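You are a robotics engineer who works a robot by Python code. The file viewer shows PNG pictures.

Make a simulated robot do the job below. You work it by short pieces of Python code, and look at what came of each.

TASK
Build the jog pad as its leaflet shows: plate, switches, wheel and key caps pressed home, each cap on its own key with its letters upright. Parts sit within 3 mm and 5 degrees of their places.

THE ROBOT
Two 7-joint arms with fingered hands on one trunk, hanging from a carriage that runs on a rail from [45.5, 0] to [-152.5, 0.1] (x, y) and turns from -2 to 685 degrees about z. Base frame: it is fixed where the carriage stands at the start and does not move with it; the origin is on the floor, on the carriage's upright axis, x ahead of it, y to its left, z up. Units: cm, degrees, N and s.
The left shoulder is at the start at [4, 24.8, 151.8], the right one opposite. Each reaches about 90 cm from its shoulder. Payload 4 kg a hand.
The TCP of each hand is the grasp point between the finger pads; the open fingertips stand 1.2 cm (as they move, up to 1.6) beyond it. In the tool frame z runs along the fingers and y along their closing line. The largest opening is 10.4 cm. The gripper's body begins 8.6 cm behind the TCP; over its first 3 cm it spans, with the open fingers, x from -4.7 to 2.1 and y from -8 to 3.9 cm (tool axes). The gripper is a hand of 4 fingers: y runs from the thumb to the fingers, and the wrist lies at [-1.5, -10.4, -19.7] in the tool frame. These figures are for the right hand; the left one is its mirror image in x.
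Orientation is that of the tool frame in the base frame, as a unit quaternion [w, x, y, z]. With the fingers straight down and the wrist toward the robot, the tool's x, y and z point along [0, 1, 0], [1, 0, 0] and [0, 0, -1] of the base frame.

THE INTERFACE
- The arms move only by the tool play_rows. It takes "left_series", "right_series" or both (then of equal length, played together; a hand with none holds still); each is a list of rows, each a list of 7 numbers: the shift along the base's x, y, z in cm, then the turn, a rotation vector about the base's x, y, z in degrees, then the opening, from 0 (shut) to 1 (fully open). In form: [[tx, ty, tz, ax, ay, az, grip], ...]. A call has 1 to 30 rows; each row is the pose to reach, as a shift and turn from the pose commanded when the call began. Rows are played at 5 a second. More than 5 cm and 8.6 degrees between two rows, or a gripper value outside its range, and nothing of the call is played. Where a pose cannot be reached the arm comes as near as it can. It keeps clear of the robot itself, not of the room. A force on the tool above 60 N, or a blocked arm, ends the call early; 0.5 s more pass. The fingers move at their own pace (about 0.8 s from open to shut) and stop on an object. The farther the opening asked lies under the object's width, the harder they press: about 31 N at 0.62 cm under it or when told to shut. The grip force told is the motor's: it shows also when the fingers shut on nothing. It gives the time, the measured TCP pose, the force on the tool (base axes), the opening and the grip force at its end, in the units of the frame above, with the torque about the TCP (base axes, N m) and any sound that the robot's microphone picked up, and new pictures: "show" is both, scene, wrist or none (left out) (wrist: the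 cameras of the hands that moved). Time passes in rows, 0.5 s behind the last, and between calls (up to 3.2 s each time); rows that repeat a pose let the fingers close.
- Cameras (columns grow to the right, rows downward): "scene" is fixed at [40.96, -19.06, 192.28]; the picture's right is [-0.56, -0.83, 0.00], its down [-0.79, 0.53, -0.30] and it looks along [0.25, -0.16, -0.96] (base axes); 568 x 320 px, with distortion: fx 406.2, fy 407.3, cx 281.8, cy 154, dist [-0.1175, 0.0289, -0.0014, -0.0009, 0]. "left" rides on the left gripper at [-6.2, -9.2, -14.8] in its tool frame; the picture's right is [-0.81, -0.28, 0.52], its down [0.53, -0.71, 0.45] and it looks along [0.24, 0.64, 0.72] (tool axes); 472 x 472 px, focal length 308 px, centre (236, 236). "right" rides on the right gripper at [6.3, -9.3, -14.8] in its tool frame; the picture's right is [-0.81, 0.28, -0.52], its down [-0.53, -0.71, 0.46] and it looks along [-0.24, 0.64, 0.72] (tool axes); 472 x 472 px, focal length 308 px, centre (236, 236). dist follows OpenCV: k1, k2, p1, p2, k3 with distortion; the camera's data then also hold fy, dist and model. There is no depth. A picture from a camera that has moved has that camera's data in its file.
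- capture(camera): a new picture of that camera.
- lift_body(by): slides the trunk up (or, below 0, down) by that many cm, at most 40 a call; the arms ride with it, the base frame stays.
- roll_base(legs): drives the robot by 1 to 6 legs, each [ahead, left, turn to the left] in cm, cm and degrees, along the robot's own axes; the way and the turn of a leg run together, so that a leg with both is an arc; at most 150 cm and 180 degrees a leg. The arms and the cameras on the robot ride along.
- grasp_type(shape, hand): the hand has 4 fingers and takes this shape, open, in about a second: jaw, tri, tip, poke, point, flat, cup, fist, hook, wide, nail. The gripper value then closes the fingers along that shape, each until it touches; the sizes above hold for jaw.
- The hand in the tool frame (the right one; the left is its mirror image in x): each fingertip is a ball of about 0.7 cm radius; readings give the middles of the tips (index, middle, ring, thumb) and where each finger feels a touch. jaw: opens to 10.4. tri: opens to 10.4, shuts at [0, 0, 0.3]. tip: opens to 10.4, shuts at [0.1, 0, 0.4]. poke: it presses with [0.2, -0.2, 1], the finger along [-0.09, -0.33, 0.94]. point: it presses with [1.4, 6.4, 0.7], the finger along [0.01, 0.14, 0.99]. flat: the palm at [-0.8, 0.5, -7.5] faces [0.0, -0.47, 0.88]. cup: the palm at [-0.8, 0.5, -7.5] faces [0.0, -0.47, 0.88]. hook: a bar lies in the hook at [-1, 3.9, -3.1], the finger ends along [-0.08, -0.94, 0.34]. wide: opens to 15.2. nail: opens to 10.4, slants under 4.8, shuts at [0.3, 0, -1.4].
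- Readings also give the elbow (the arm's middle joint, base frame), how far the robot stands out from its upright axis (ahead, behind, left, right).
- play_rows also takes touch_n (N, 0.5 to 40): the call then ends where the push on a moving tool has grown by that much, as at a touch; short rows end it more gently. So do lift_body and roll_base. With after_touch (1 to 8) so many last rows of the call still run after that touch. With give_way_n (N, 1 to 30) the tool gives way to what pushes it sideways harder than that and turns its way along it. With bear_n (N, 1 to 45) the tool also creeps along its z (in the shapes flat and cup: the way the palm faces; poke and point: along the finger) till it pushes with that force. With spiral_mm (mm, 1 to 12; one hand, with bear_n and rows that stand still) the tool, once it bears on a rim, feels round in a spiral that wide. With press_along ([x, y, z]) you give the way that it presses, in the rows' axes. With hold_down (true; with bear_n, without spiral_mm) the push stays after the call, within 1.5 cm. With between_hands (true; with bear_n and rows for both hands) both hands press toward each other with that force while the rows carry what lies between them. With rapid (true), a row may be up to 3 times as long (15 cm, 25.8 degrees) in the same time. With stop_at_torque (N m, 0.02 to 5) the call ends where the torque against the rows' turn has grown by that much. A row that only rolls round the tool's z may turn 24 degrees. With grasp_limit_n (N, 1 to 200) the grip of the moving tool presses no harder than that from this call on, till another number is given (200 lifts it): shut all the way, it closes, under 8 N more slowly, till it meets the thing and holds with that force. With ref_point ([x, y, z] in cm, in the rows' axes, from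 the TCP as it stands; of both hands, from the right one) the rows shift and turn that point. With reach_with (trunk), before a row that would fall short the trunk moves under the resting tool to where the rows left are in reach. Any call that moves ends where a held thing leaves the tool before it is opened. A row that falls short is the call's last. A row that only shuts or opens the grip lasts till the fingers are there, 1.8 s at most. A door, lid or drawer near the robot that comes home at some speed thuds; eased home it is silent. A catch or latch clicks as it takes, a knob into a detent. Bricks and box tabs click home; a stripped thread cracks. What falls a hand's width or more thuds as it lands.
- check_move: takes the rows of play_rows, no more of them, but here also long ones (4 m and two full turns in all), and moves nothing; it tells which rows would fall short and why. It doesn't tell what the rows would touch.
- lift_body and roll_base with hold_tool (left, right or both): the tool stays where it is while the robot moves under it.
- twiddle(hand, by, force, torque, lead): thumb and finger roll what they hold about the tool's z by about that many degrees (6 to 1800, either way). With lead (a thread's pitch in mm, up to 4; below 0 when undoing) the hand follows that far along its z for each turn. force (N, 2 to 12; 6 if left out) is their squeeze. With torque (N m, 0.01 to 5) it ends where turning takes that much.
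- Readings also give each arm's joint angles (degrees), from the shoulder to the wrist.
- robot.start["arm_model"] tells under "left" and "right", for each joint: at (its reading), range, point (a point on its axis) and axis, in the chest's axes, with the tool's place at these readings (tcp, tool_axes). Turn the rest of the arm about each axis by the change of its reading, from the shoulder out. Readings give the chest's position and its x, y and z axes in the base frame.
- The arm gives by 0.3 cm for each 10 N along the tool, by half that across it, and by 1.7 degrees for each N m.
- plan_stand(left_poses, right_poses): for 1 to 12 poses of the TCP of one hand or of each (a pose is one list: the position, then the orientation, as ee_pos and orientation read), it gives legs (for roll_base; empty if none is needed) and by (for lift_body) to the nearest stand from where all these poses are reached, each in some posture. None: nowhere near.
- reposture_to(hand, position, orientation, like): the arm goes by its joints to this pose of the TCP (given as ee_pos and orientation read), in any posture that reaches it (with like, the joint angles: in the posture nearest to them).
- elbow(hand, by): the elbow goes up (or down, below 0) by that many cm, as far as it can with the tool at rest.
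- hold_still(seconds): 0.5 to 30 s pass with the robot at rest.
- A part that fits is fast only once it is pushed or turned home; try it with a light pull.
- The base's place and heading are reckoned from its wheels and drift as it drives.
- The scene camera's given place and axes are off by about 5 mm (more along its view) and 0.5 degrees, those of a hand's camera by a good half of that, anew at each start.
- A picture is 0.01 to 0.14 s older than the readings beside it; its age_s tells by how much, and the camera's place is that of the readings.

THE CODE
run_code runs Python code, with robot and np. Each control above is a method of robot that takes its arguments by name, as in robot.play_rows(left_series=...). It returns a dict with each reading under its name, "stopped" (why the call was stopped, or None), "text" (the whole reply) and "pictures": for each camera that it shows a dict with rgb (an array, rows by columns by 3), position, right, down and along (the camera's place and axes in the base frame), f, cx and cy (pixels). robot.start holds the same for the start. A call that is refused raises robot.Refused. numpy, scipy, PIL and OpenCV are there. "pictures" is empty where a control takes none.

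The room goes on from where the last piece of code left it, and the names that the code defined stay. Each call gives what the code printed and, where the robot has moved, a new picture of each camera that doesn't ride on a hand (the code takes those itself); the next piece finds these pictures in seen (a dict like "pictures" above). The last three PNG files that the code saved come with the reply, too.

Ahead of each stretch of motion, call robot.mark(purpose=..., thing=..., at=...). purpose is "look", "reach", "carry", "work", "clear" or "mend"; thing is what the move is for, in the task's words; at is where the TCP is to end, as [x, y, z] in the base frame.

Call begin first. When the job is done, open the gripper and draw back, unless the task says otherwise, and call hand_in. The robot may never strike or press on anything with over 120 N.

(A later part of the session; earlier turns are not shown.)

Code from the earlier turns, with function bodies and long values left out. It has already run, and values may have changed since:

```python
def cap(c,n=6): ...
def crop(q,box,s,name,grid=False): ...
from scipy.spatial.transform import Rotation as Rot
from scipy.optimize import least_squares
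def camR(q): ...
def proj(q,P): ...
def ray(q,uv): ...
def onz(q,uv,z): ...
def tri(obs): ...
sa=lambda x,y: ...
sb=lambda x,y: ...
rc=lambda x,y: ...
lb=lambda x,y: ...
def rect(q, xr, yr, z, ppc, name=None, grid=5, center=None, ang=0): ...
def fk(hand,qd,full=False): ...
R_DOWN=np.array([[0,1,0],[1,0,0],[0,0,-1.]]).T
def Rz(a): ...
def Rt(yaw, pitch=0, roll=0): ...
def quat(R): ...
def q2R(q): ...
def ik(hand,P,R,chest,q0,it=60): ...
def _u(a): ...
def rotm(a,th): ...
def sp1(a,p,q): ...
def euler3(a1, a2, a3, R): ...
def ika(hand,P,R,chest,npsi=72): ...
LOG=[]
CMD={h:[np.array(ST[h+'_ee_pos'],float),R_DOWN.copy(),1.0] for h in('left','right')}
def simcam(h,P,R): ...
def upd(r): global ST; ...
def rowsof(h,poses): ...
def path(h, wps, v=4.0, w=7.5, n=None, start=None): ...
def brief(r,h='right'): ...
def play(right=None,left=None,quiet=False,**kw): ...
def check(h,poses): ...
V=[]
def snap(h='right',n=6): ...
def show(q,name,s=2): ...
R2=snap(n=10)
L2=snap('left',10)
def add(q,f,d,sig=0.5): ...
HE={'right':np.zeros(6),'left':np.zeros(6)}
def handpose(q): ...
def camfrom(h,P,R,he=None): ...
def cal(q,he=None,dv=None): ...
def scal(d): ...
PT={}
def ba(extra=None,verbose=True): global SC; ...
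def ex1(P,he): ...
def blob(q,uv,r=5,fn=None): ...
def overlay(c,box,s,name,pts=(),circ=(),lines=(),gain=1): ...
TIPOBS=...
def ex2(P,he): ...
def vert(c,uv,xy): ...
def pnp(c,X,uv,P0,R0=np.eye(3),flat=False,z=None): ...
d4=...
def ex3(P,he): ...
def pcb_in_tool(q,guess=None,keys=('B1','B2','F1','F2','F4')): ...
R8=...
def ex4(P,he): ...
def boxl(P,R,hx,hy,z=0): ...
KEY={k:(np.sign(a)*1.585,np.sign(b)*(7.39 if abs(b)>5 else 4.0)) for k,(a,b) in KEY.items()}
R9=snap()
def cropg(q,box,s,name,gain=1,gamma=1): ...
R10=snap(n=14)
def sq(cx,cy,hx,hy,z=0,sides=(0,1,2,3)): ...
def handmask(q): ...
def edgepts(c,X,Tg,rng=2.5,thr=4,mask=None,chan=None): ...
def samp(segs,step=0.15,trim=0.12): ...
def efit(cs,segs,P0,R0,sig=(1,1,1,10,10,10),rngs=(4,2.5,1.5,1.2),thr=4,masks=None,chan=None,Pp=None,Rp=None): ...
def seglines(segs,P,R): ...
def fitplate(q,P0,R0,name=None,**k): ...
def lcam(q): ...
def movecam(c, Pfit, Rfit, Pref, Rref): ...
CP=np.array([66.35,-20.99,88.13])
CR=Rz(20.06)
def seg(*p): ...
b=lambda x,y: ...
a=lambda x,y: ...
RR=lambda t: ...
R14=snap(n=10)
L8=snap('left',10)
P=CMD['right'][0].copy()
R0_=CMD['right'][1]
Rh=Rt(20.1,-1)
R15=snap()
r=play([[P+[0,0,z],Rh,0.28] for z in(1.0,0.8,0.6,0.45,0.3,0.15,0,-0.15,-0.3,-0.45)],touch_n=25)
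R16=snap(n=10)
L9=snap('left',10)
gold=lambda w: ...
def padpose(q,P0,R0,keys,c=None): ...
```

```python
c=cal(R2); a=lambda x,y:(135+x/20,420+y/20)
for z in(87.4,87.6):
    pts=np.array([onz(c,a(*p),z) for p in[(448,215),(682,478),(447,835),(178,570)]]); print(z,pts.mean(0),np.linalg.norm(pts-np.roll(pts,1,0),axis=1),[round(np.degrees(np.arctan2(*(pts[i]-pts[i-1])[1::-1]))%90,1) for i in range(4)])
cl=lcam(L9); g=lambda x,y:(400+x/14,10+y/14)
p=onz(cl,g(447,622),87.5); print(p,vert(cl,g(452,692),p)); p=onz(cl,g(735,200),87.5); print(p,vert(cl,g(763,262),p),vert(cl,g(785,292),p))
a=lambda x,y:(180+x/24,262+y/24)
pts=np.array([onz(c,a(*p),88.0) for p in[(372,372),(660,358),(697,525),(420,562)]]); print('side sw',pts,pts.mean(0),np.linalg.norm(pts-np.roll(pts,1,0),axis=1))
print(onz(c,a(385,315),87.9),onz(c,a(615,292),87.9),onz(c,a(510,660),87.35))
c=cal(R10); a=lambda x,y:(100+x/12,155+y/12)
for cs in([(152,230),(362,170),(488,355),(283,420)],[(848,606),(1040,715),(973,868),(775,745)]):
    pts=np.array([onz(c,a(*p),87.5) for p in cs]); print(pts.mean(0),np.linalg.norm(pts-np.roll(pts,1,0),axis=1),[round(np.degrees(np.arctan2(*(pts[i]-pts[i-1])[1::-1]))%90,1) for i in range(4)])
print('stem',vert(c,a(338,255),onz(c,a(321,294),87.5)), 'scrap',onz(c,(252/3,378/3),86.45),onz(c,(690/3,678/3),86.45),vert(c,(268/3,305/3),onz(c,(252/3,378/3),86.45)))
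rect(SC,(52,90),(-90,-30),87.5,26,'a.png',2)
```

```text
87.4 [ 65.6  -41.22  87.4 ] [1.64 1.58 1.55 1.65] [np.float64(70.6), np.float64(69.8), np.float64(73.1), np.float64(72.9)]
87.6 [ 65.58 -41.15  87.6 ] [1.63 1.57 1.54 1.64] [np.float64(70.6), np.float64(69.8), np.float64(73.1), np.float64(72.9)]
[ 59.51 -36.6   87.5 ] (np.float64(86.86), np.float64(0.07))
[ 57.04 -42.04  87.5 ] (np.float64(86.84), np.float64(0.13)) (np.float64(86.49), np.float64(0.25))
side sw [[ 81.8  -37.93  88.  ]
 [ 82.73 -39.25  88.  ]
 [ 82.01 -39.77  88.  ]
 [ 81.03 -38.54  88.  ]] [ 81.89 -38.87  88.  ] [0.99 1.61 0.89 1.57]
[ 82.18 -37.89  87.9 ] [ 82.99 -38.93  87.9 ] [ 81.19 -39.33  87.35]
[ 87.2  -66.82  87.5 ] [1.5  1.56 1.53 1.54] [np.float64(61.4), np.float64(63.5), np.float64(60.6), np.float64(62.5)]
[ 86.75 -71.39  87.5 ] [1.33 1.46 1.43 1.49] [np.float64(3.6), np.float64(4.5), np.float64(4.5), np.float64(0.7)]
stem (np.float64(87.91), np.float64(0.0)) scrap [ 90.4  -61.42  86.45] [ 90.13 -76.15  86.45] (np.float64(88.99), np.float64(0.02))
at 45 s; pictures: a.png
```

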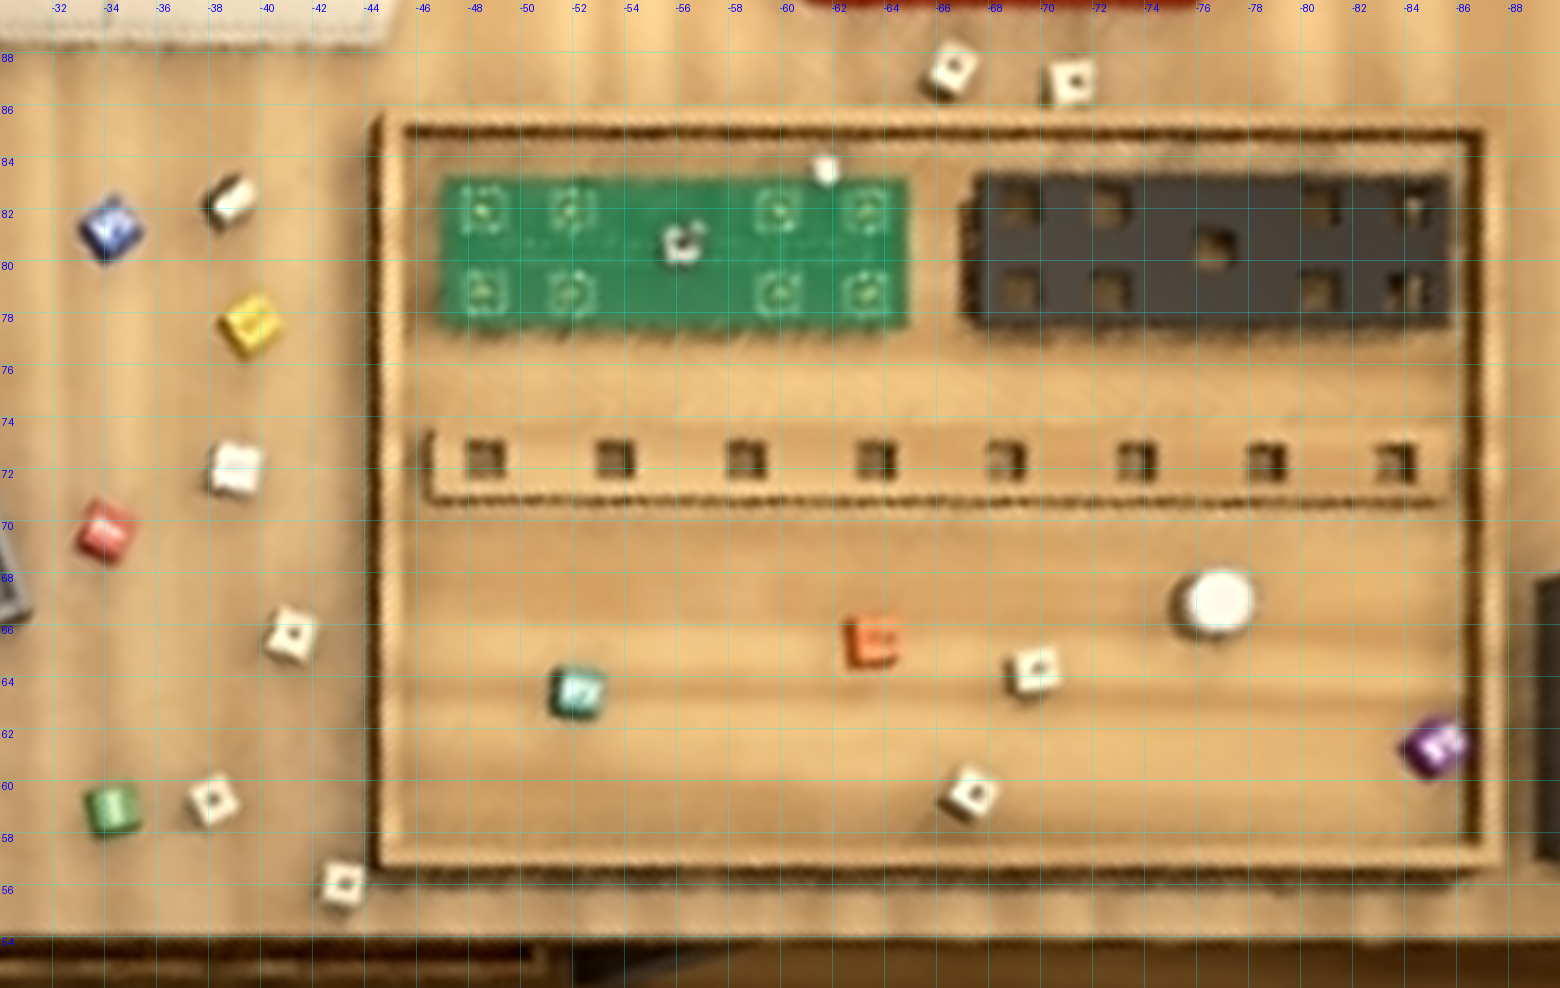

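```python
CMD['right'][0]=np.array([66.27,-20.95,89.15])
robot.mark(purpose='reach',thing='switch',at=[65.6,-41.2,87.8])
pr=path('right',[((66.3,-21.3,91.3),Rt(20,-1),0.3),((66,-30,92),Rt(3,-1),0.4),((65.6,-41.2,90.6),Rt(-18.4,-1),0.5)],v=3.6); print(len(pr))
r=play(pr)
r=upd(robot.grasp_type(shape='tip',hand='right')); CMD['right'][2]=1.0; print(r['right_fingertips'],r['right_width'],r['right_ee_pos'])
R17=snap(n=8); show(R17,'a.png',3); L10=snap('left'); crop(L10,(300,0,472,130),8,'b.png')
```

```text
8
t=47.5 stop=None pos=[65.57, -41.41, 90.54] dP=[-0.03 -0.21 -0.06] dR=[ 0.19  0.15 -0.4 ] F=[0.4, -0.4, -0.5] M=[0.03, -0.01, 0.03] w=5.02 gf=0.0 chest=[43.82, -0.05, 143.05]
  extra {"right joints allow a turn about the tool's z of": [20.0, -50.0]}
[[0.18, 5.77, 0.14], [-0.9, -0.35, -4.54], [-2.48, -0.7, -5.44], [0.01, -5.89, 0.1]] 9.01 [65.61, -41.45, 90.44]
at 54 s; pictures: scene, a.png, b.png
```

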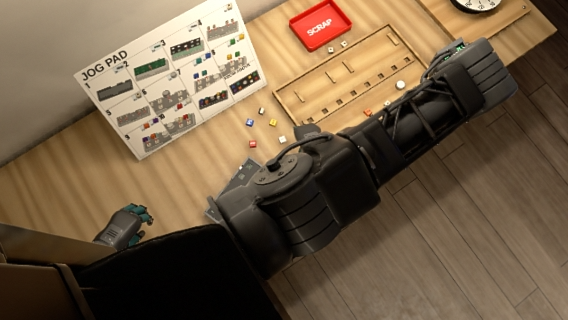

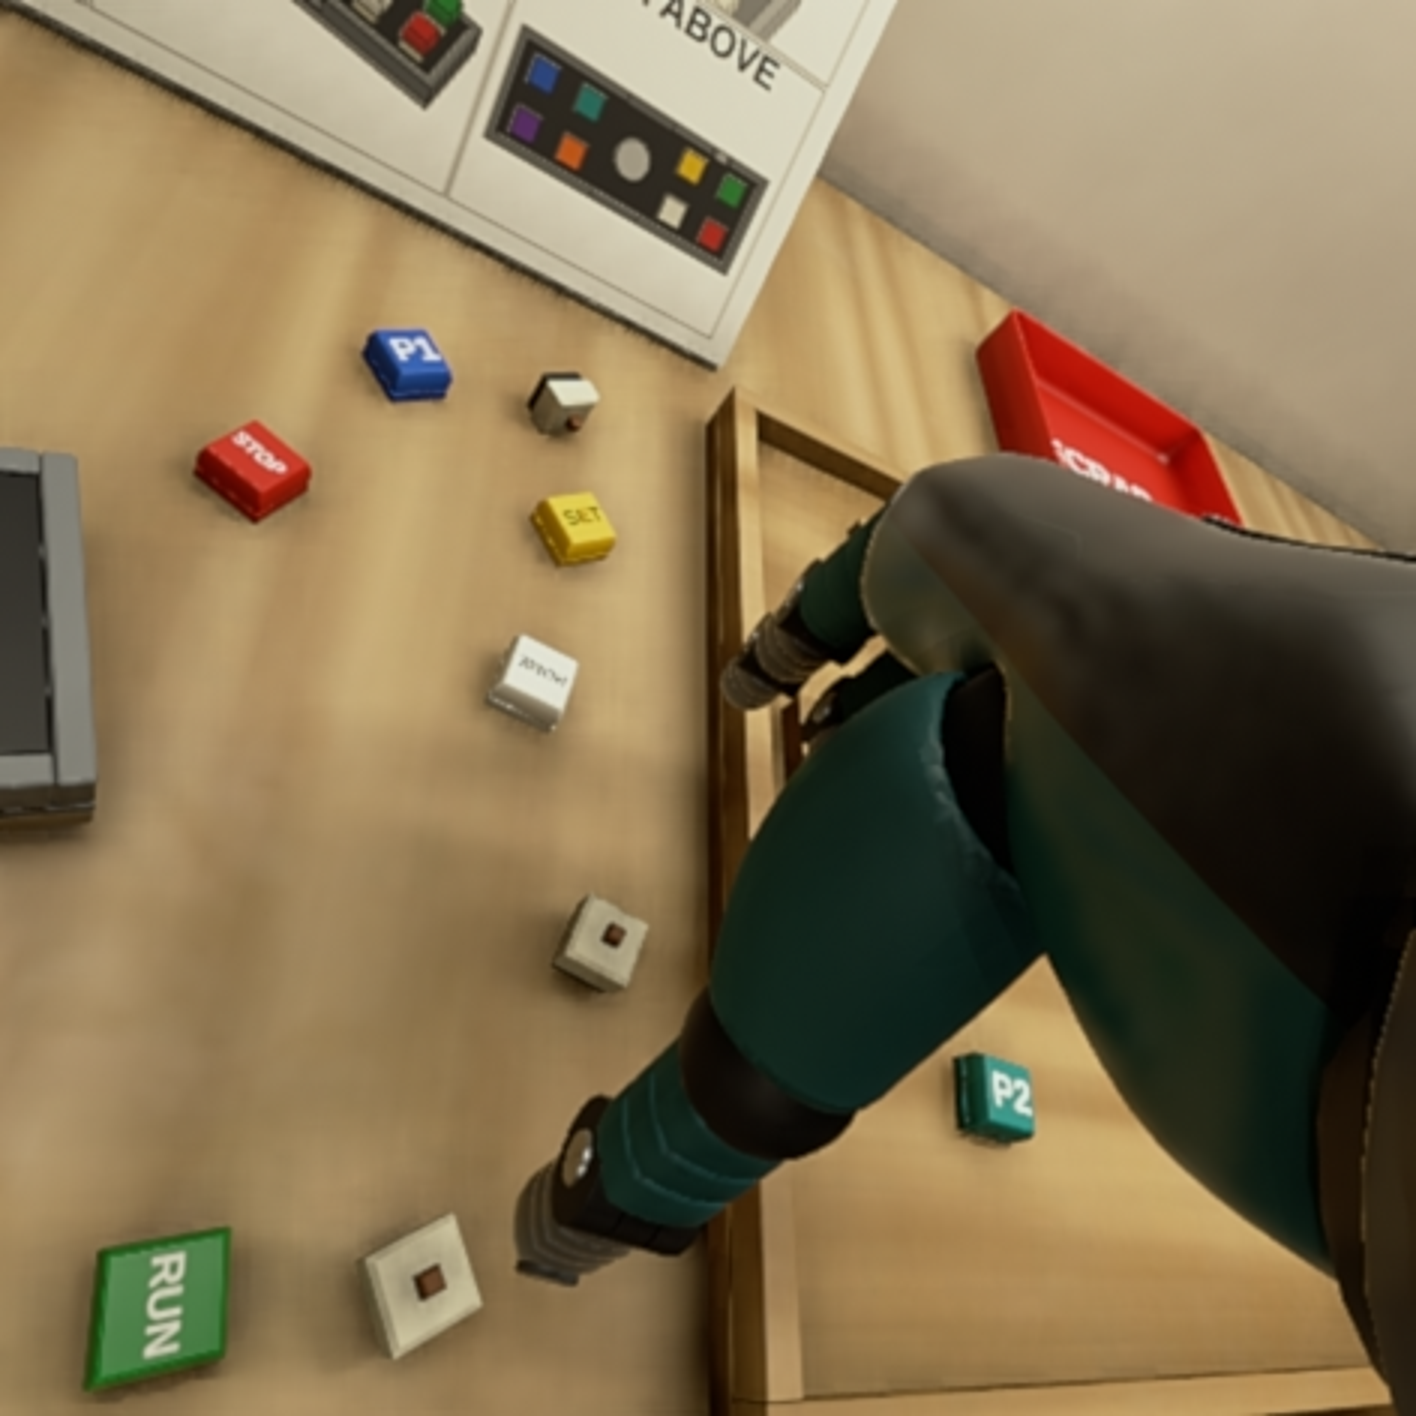

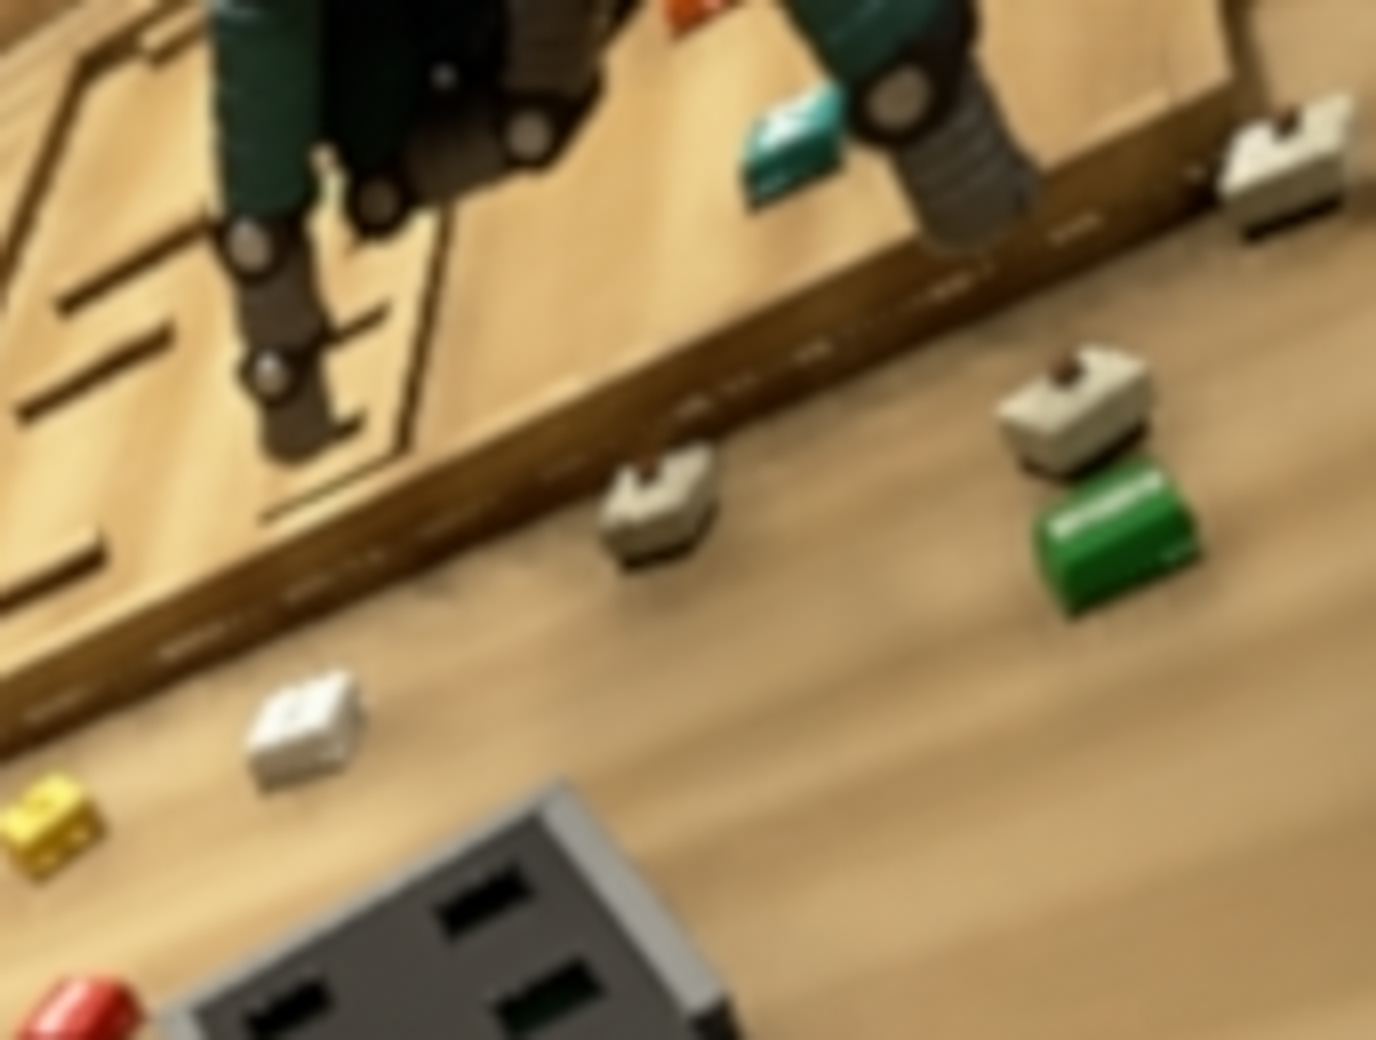

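```python
print(LOG[-1]['text'][-900:]); print([ (l['time'],l.get('heard')) for l in LOG])
c=cal(R17); rect(c,(54,90),(-56,-26),87.3,36,'a.png',2)
S1=cap('scene',6); crop(S1,(190,60,400,240),7,'b.png')
```

```text
2
left_gripper_force: 0.0
left_shape: jaw
left_fingertips: [[-0.61, 1.48, 0.42], [1.12, 1.58, 0.37], [2.7, 1.48, -0.03], [-0.01, -1.64, 0.29]]
left_joint angles: [33.1, 52.7, -95.8, 131.7, -7.1, -39.6, 49.8]
left_elbow: [59.48, 49.04, 124.52]
right_ee_pos: [65.61, -41.45, 90.44]
right_orientation: [0.005, 0.812, 0.583, 0.005]
right_contact_force: [-0.2, 0.8, -0.7]
right_moment: [0.02, 0.02, -0.02]
right_width: 9.01
right_gripper_force: 0.0
right_shape: tip
right_fingertips: [[0.18, 5.77, 0.14], [-0.9, -0.35, -4.54], [-2.48, -0.7, -5.44], [0.01, -5.89, 0.1]]
right_joint angles: [36.5, 89.5, -114.4, 125.0, 149.4, 52.1, -49.7]
right_elbow: [48.78, -57.31, 140.03]
trunk travel left (down, up): [-55.3, 21.0]
robot x, y, heading: [43.74, -0.03, -0.1]
stands out: [30.5, 9.4, 55.6, 64.1]
chest position: [43.82, -0.05, 143.05]
chest axes: [[1.0, 0.0016, 0.0], [-0.0016, 1.0, 0.0], [0.0, 0.0, 1.0]]
[(2.3, None), (5.2, None), (6.8, None), (7.7, None), (9.9, None), (12.0, None), (13.3, None), (14.5, None), (15.8, None), (17.0, None), (20.7, None), (22.4, None), (28.4, None), (30.3, None), (31.4, None), (32.7, None), (37.4, None), (40.0, None), (40.8, None), (42.9, None), (45.4, 'snap'), (47.5, None), (48.4, None)]
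at 58 s; pictures: a.png, b.png
```

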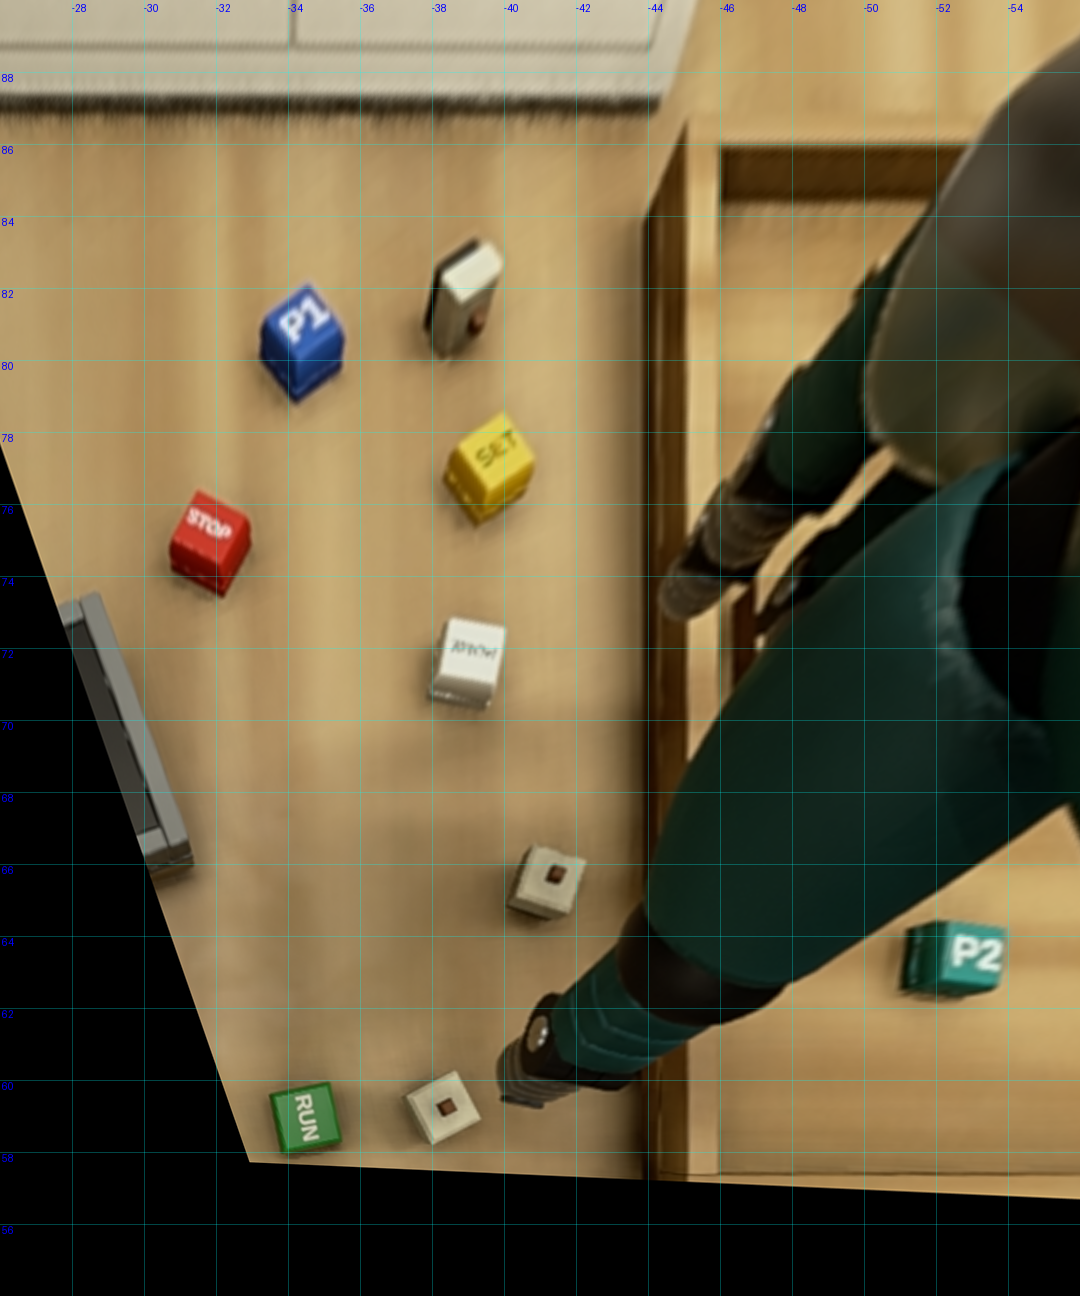

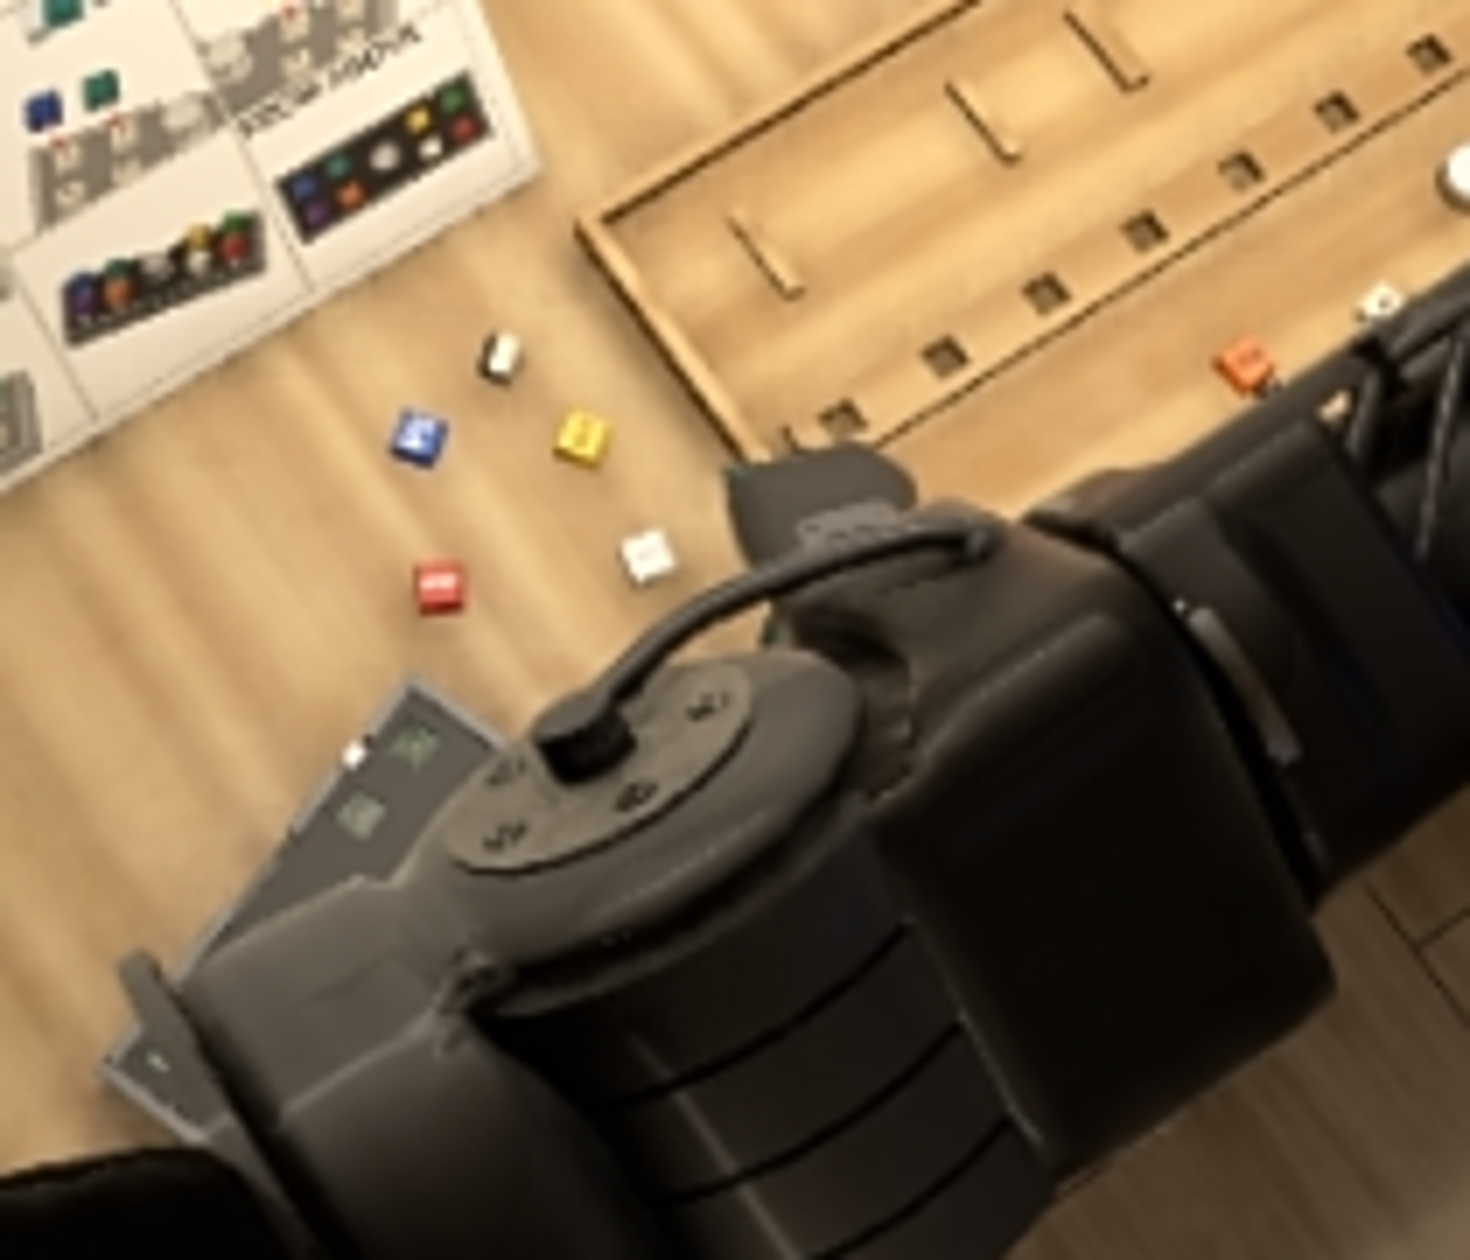

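```python
R17=snap(n=8); print(R17['position'],V[-3]['position'],V[-2]['position'])
crop(R17,(175,288,225,338),20,'a.png'); crop(R17,(20,395,170,470),10,'b.png'); crop(R17,(60,100,215,250),9,'c.png')
```

```text
[ 58.66 -32.55 105.31] [ 58.66 -32.55 105.31] [ 56.97   8.93 110.25]
at 62 s; pictures: a.png, b.png, c.png
```

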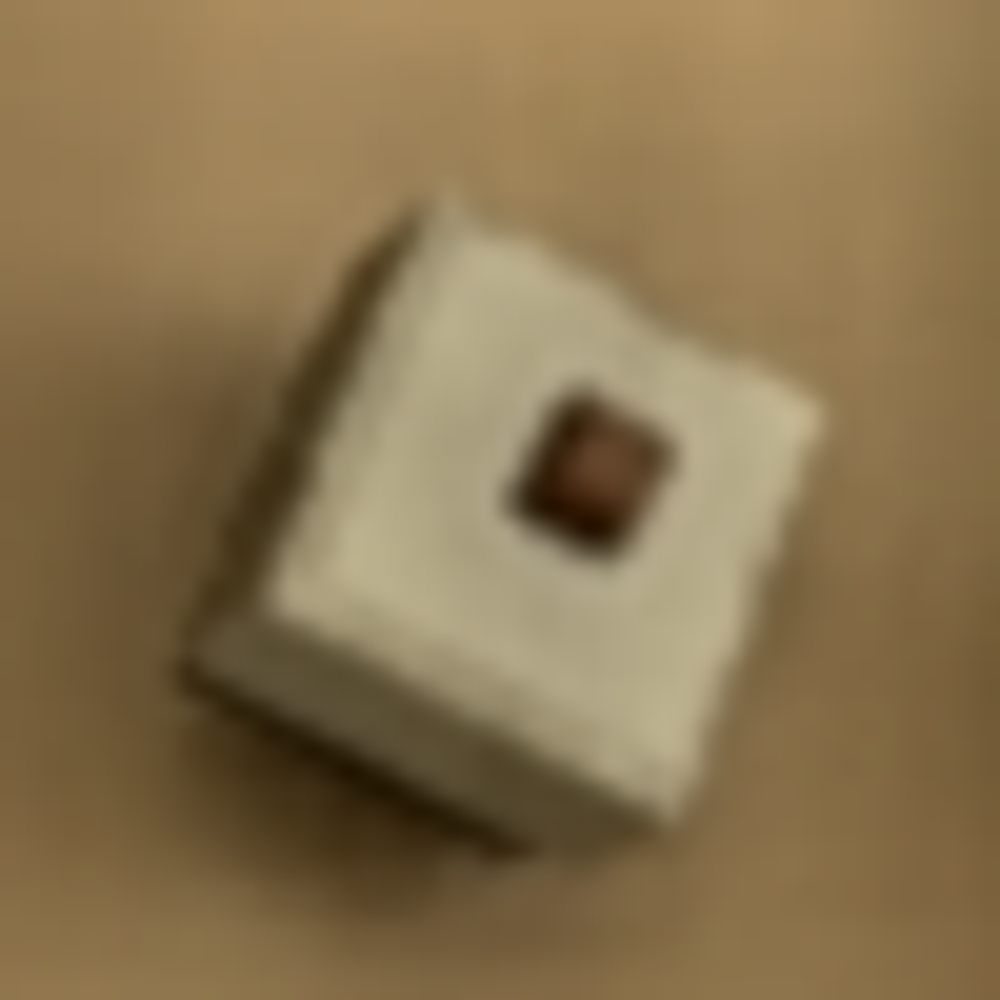

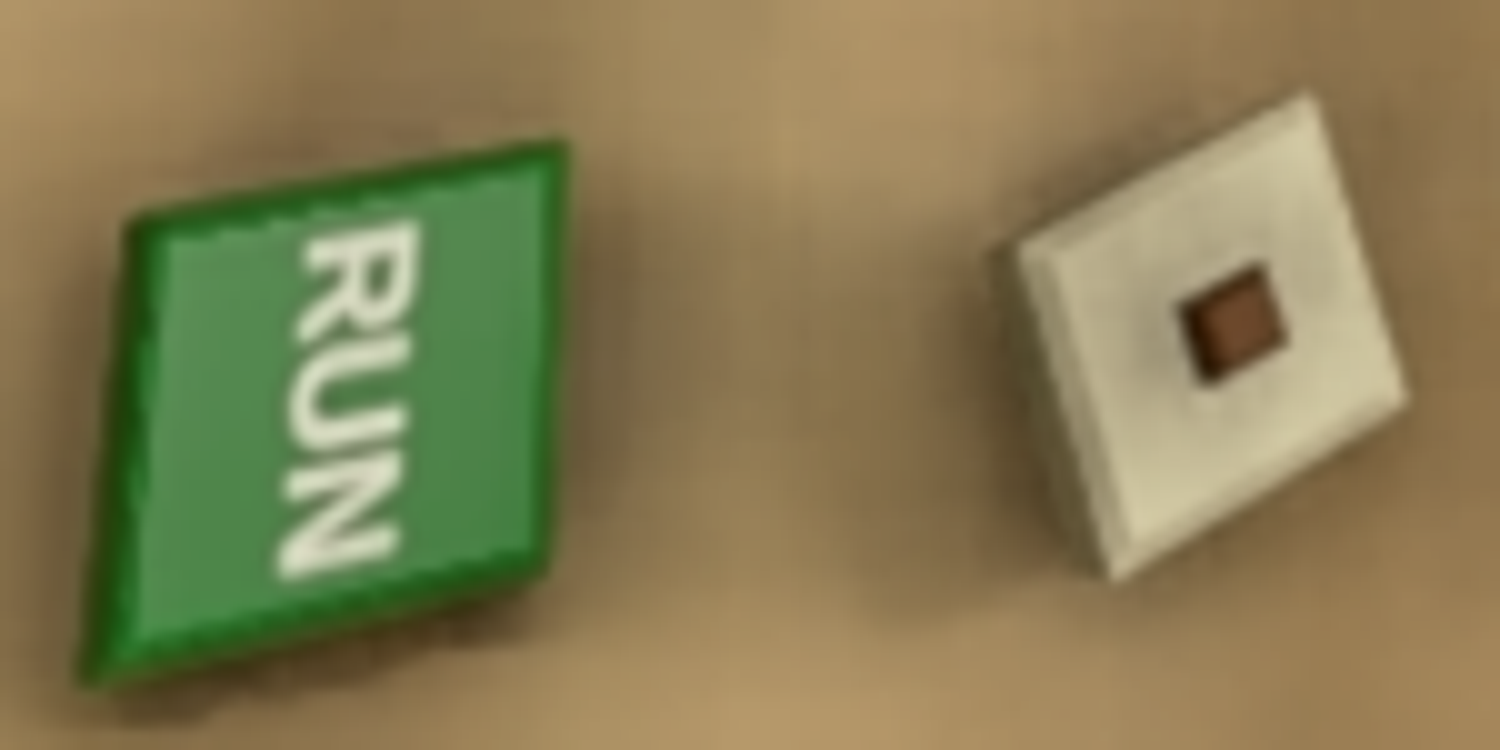

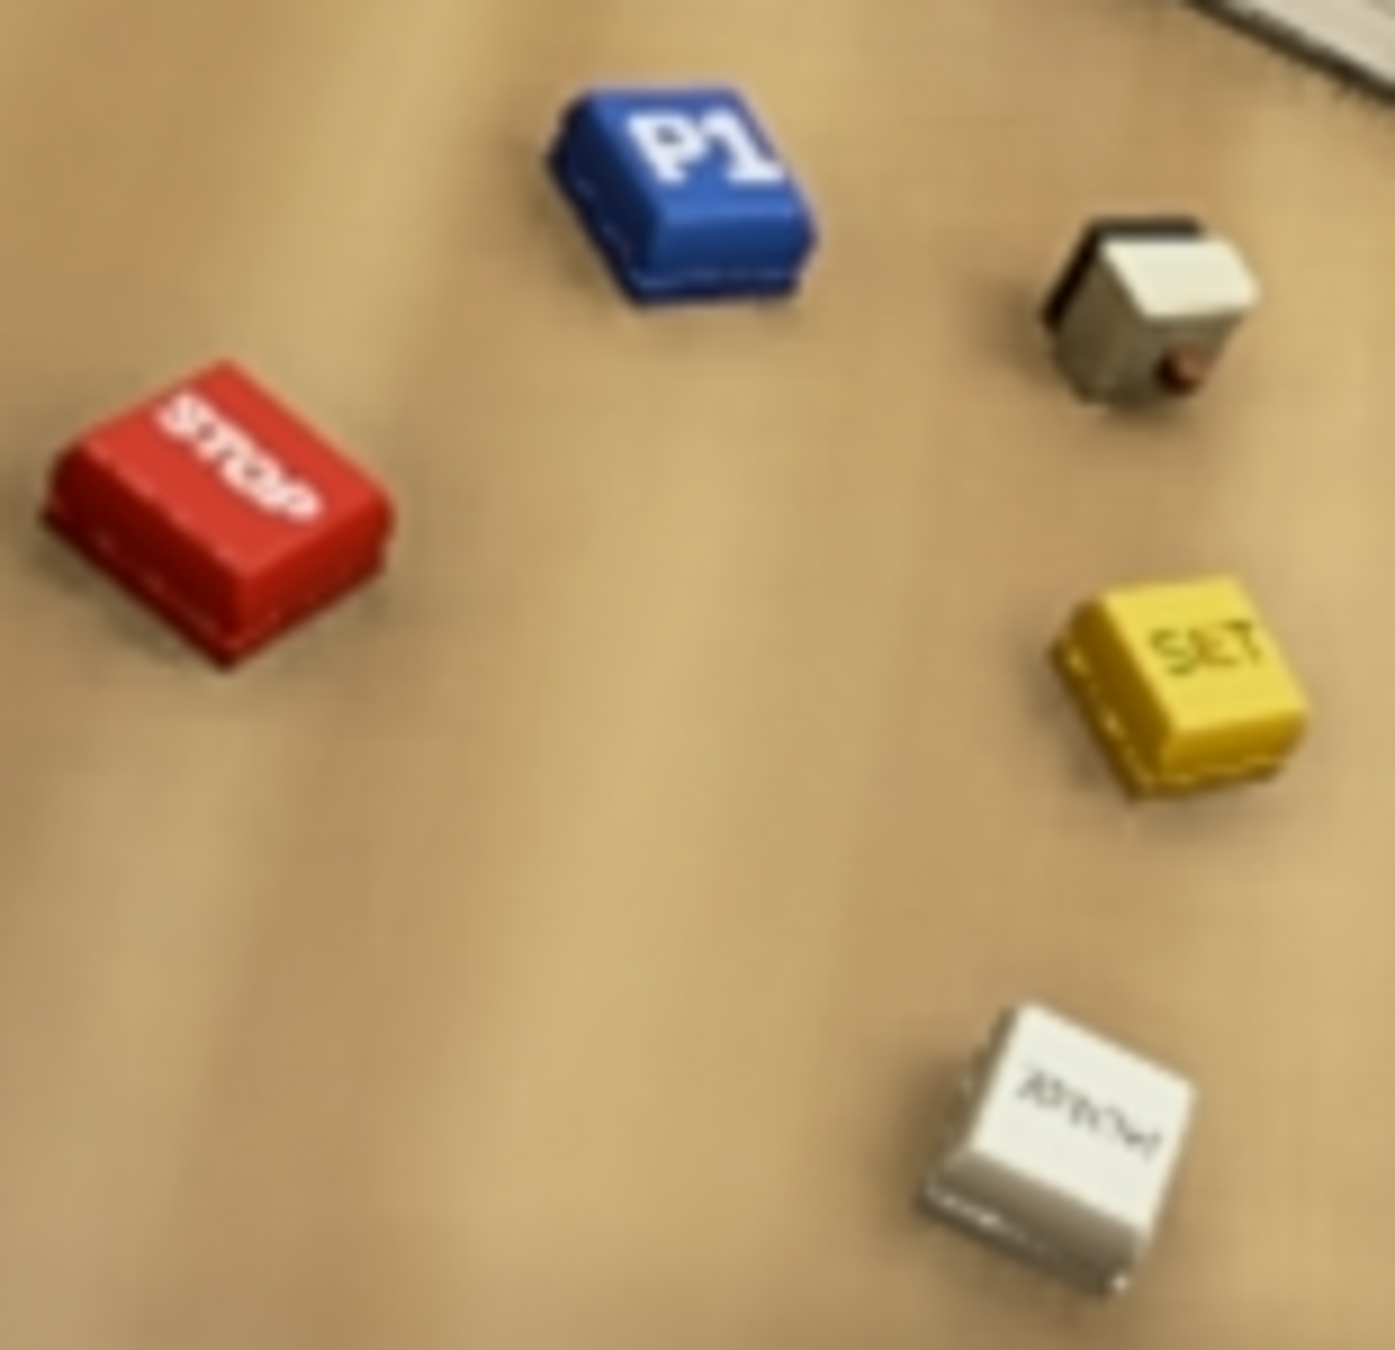

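```python
add(R17,lambda x,y:(175+x/20,288+y/20),dict(s1a=(440,185),s1b=(835,408),s1c=(675,835),s1d=(255,605),sw1=(603,466)),0.35)
add(R2,lambda x,y:(135+x/20,420+y/20),dict(s1a=(448,215),s1b=(682,478),s1c=(447,835),s1d=(178,570)),0.35)
add(R17,lambda x,y:(20+x/10,395+y/10),dict(sw2=(1242,318),s2a=(1013,243),s2b=(1310,85),s2c=(1415,402),s2d=(1115,588),green=(349,398)),0.35)
add(L2,lambda x,y:(400+x/14,10+y/14),dict(s2a=(447,620),s2b=(345,590),s2c=(515,462),s2d=(618,510)),0.5)
add(R17,lambda x,y:(60+x/9,100+y/9),dict(blue=(706,148),yellow=(1207,648),white=(1090,1112)),0.5)
add(R17,lambda x,y:(x/3,y/3),dict(leaf=(717,369),tray_bl=(735,386)),0.7)
def ex5(P,he):
    r=ex4(P,he); z=np.array([P[k][2] for k in('s1a','s1b','s1c','s1d','s2a','s2b','s2c','s2d')]); return r+list((z-z.mean())/0.02)
ba(ex5,verbose=False)
for k in('s1','s2'):
    pts=np.array([PT[k+j] for j in 'abcd']); print(k,pts.mean(0),np.linalg.norm(pts-np.roll(pts,1,0),axis=1),[round(np.degrees(np.arctan2(*(pts[i]-pts[i-1])[1::-1]))%90,1) for i in range(4)])
print({k:PT[k].round(2).tolist() for k in ['B1','c_bl','leaf','sw1','sw2','green','blue','H2']},R17['dv'])
c=cal(R17); print(c['P'],CMD['right'][0], vert(c,(175+185/20,288+660/20),PT['s1d']))
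```

```text
Traceback (most recent call last):
  File "code15", line 49, in ba
    s=least_squares(f,x0,loss='soft_l1',f_scale=2.); f(s.x,True); x=s.x
  File "code15", line 47, in f
    if extra: res.append(np.array(extra(dict(zip(names,P)),he),float))
                                  ~~~~~^^^^^^^^^^^^^^^^^^^^^^^
  File "code47", line 9, in ex5
    r=ex4(P,he); z=np.array([P[k][2] for k in('s1a','s1b','s1c','s1d','s2a','s2b','s2c','s2d')]); return r+list((z-z.mean())/0.02)
  File "code28", line 12, in ex4
    for b in ks[:i]: r.append((np.linalg.norm(P[pre+a]-P[pre+b])-np.linalg.norm(np.subtract(KEY[a],KEY[b]))*np.linalg.norm(P['B1']+P['F1']-P['B4']-P['F4'])/29.4)/0.015)
                                              ~^^^^^^^
KeyError: 'nC'
at 62 s; pictures: none, as the robot has not moved
```

```python
K8=['B1','B2','B3','B4','F1','F2','F3','F4']
def ex5(P,he):
    r=ex1(P,he); c=camfrom('right',np.zeros(3),np.eye(3),he['right'])
    for t,uv in TIPOBS: r+=list((proj(c,t)[0]-uv)/[1.0,2.0])
    z=P['B1'][2]; r+=[(P['m'+k][2]-z)/0.02 for k in d4]; sc=np.linalg.norm(P['B1']+P['F1']-P['B4']-P['F4'])/(4*7.39)
    for pre,ks in(('m',list(d4)),('n',K8)):
        for i,a in enumerate(ks):
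            for b in ks[:i]: r.append((np.linalg.norm(P[pre+a]-P[pre+b])-np.linalg.norm(np.subtract(KEY[a],KEY[b]))*sc)/0.015)
    nc=np.mean([P['n'+k] for k in K8],0); c8=cal(R8,he['right']); t=c8['R'].T@(nc-c8['P'])
    r+=[(t[1]+0.15)/0.04,(t[2]-1.04)/0.04]
    z=np.array([P[k][2] for k in('s1a','s1b','s1c','s1d','s2a','s2b','s2c','s2d')]); return r+list((z-z.mean())/0.02)
HE_old=HE['right'].copy()
ba(ex5,verbose=False)
for k in('s1','s2'):
    pts=np.array([PT[k+j] for j in 'abcd']); print(k,pts.mean(0),np.linalg.norm(pts-np.roll(pts,1,0),axis=1),[round(np.degrees(np.arctan2(*(pts[i]-pts[i-1])[1::-1]))%90,1) for i in range(4)])
print({k:PT[k].round(2).tolist() for k in ['B1','c_bl','leaf','sw1','sw2','green','blue','H2']},R17['dv'])
c=cal(R17); print(c['P'],CMD['right'][0], vert(c,(175+185/20,288+660/20),PT['s1d']))
```

```text
HE R [-0.36  0.35  0.07 -0.04  0.03 -0.12] +- [0.06 0.07 0.06 0.09 0.08 0.09]
HE L [ 0.1   0.12  0.02  0.13  0.28 -0.17] +- [0.1  0.1  0.11 0.1  0.13 0.1 ]
scene [ 0.03 -0.05  0.43  0.32 -0.3  -0.  ] stand0 [ 0.04  0.02  0.01 -0.   -0.    0.03]
s1 [ 65.63 -41.3   87.21] [1.63 1.59 1.59 1.62] [np.float64(70.5), np.float64(70.8), np.float64(71.6), np.float64(72.2)]
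s2 [ 59.23 -38.3   87.21] [1.59 1.57 1.59 1.58] [np.float64(28.2), np.float64(28.0), np.float64(28.5), np.float64(27.8)]
{'B1': [81.72, -48.42, 87.89], 'c_bl': [66.4, -10.76, 88.1], 'leaf': [88.75, -44.99, 86.32], 'sw1': [65.61, -41.27, 87.67], 'sw2': [59.24, -38.29, 87.65], 'green': [58.93, -34.47, 87.23], 'blue': [81.3, -34.39, 87.22], 'H2': [72.1, -53.46, 88.02]} [-0.01  0.06  0.03  0.   -0.02 -0.  ]
[ 65.62 -41.41  90.55] [ 65.6 -41.2  90.6] (np.float64(86.65), np.float64(0.02))
at 62 s; pictures: none, as the robot has not moved
```

```python
ZT=86.3; SWH=0.91
blue=lambda a:a[...,2:3]*1.5
def fitsw(q,P0,yaw,sides=(0,1,2,3),c=None,name=None,sig=(.4,.4,.01,.01,.01,8),R0=None,rngs=(4,2.5,1.5,1.2),mask=None):
    c=c or cal(q); S=sq(0,0,.79,.79,0,sides)
    P,R,info=efit(c,S,P0,Rz(yaw) if R0 is None else R0,sig=sig,masks=handmask(q) if mask is None else mask,chan=blue,rngs=rngs)
    y=np.degrees(np.arctan2(R[1,0],R[0,0])); t=c['R'].T@(P-c['P']); ty=np.degrees(np.arctan2(*( (c['R']@R_DOWN.T).T@R[:,0])[1::-1]))
    print('sw',P,'yaw %.1f'%y,info,'tool',t,'relyaw %.1f'%((ty+45)%90-45),'hand',c['P'])
    if name:
        u,v=proj(c,P)[0].round().astype(int); overlay(c,(u-45,v-45,u+45,v+45),9,name,lines=seglines(S,P,R),gain=1.4)
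    return P,y,c
Ps,ys,c=fitsw(R17,[65.63,-41.3,87.21],-18.7)
def aim(c,Pobj,Rh,tool):
    # commanded TCP that brings the object to the given tool coordinates
    return CMD['right'][0]+(np.array(Pobj)-Rh@np.array(tool)-c['P'])
Rh=Rt(ys,-1); P=aim(c,Ps,Rh,[0.1,0,0.27]); print(P)
r=play(path('right',[(P+[0,0,1.6],Rh,0.3),(P+[0,0,0.5],Rh,0.27)],v=0.7)); print(r['right_fingertips'])
R18=snap(n=3); Ps,ys,c=fitsw(R18,Ps,ys,name='a.png',sides=(0,2,3)); crop(snap('left',3),(330,0,430,100),10,'b.png')
```

```text
sw [ 65.63 -41.3   87.21] yaw -18.3 (32, 32, 0.1) tool [ 0.1  -0.07  3.34] relyaw 0.3 hand [ 65.62 -41.41  90.55]
[ 65.58 -41.18  87.53]
t=65.5 stop=None pos=[65.51, -41.16, 88.12] dP=[-0.07  0.02  0.09] dR=[ 0.19  0.15 -0.32] F=[0.1, -1.3, 0.4] M=[-0.01, 0.0, -0.02] w=3.26 gf=0.4 chest=[43.82, -0.05, 143.05]
  extra {"right joints allow a turn about the tool's z of": [20.0, -50.0]}
[[-0.02, 2.34, 0.41], [-0.86, -0.35, -4.74], [-2.48, -0.7, -5.44], [-0.01, -2.44, 0.28]]
sw [ 65.67 -41.21  87.21] yaw -17.4 (23, 24, 0.06) tool [-0.01  0.09  0.91] relyaw 1.3 hand [ 65.58 -41.17  88.12]
at 65 s; pictures: scene, a.png, b.png
```

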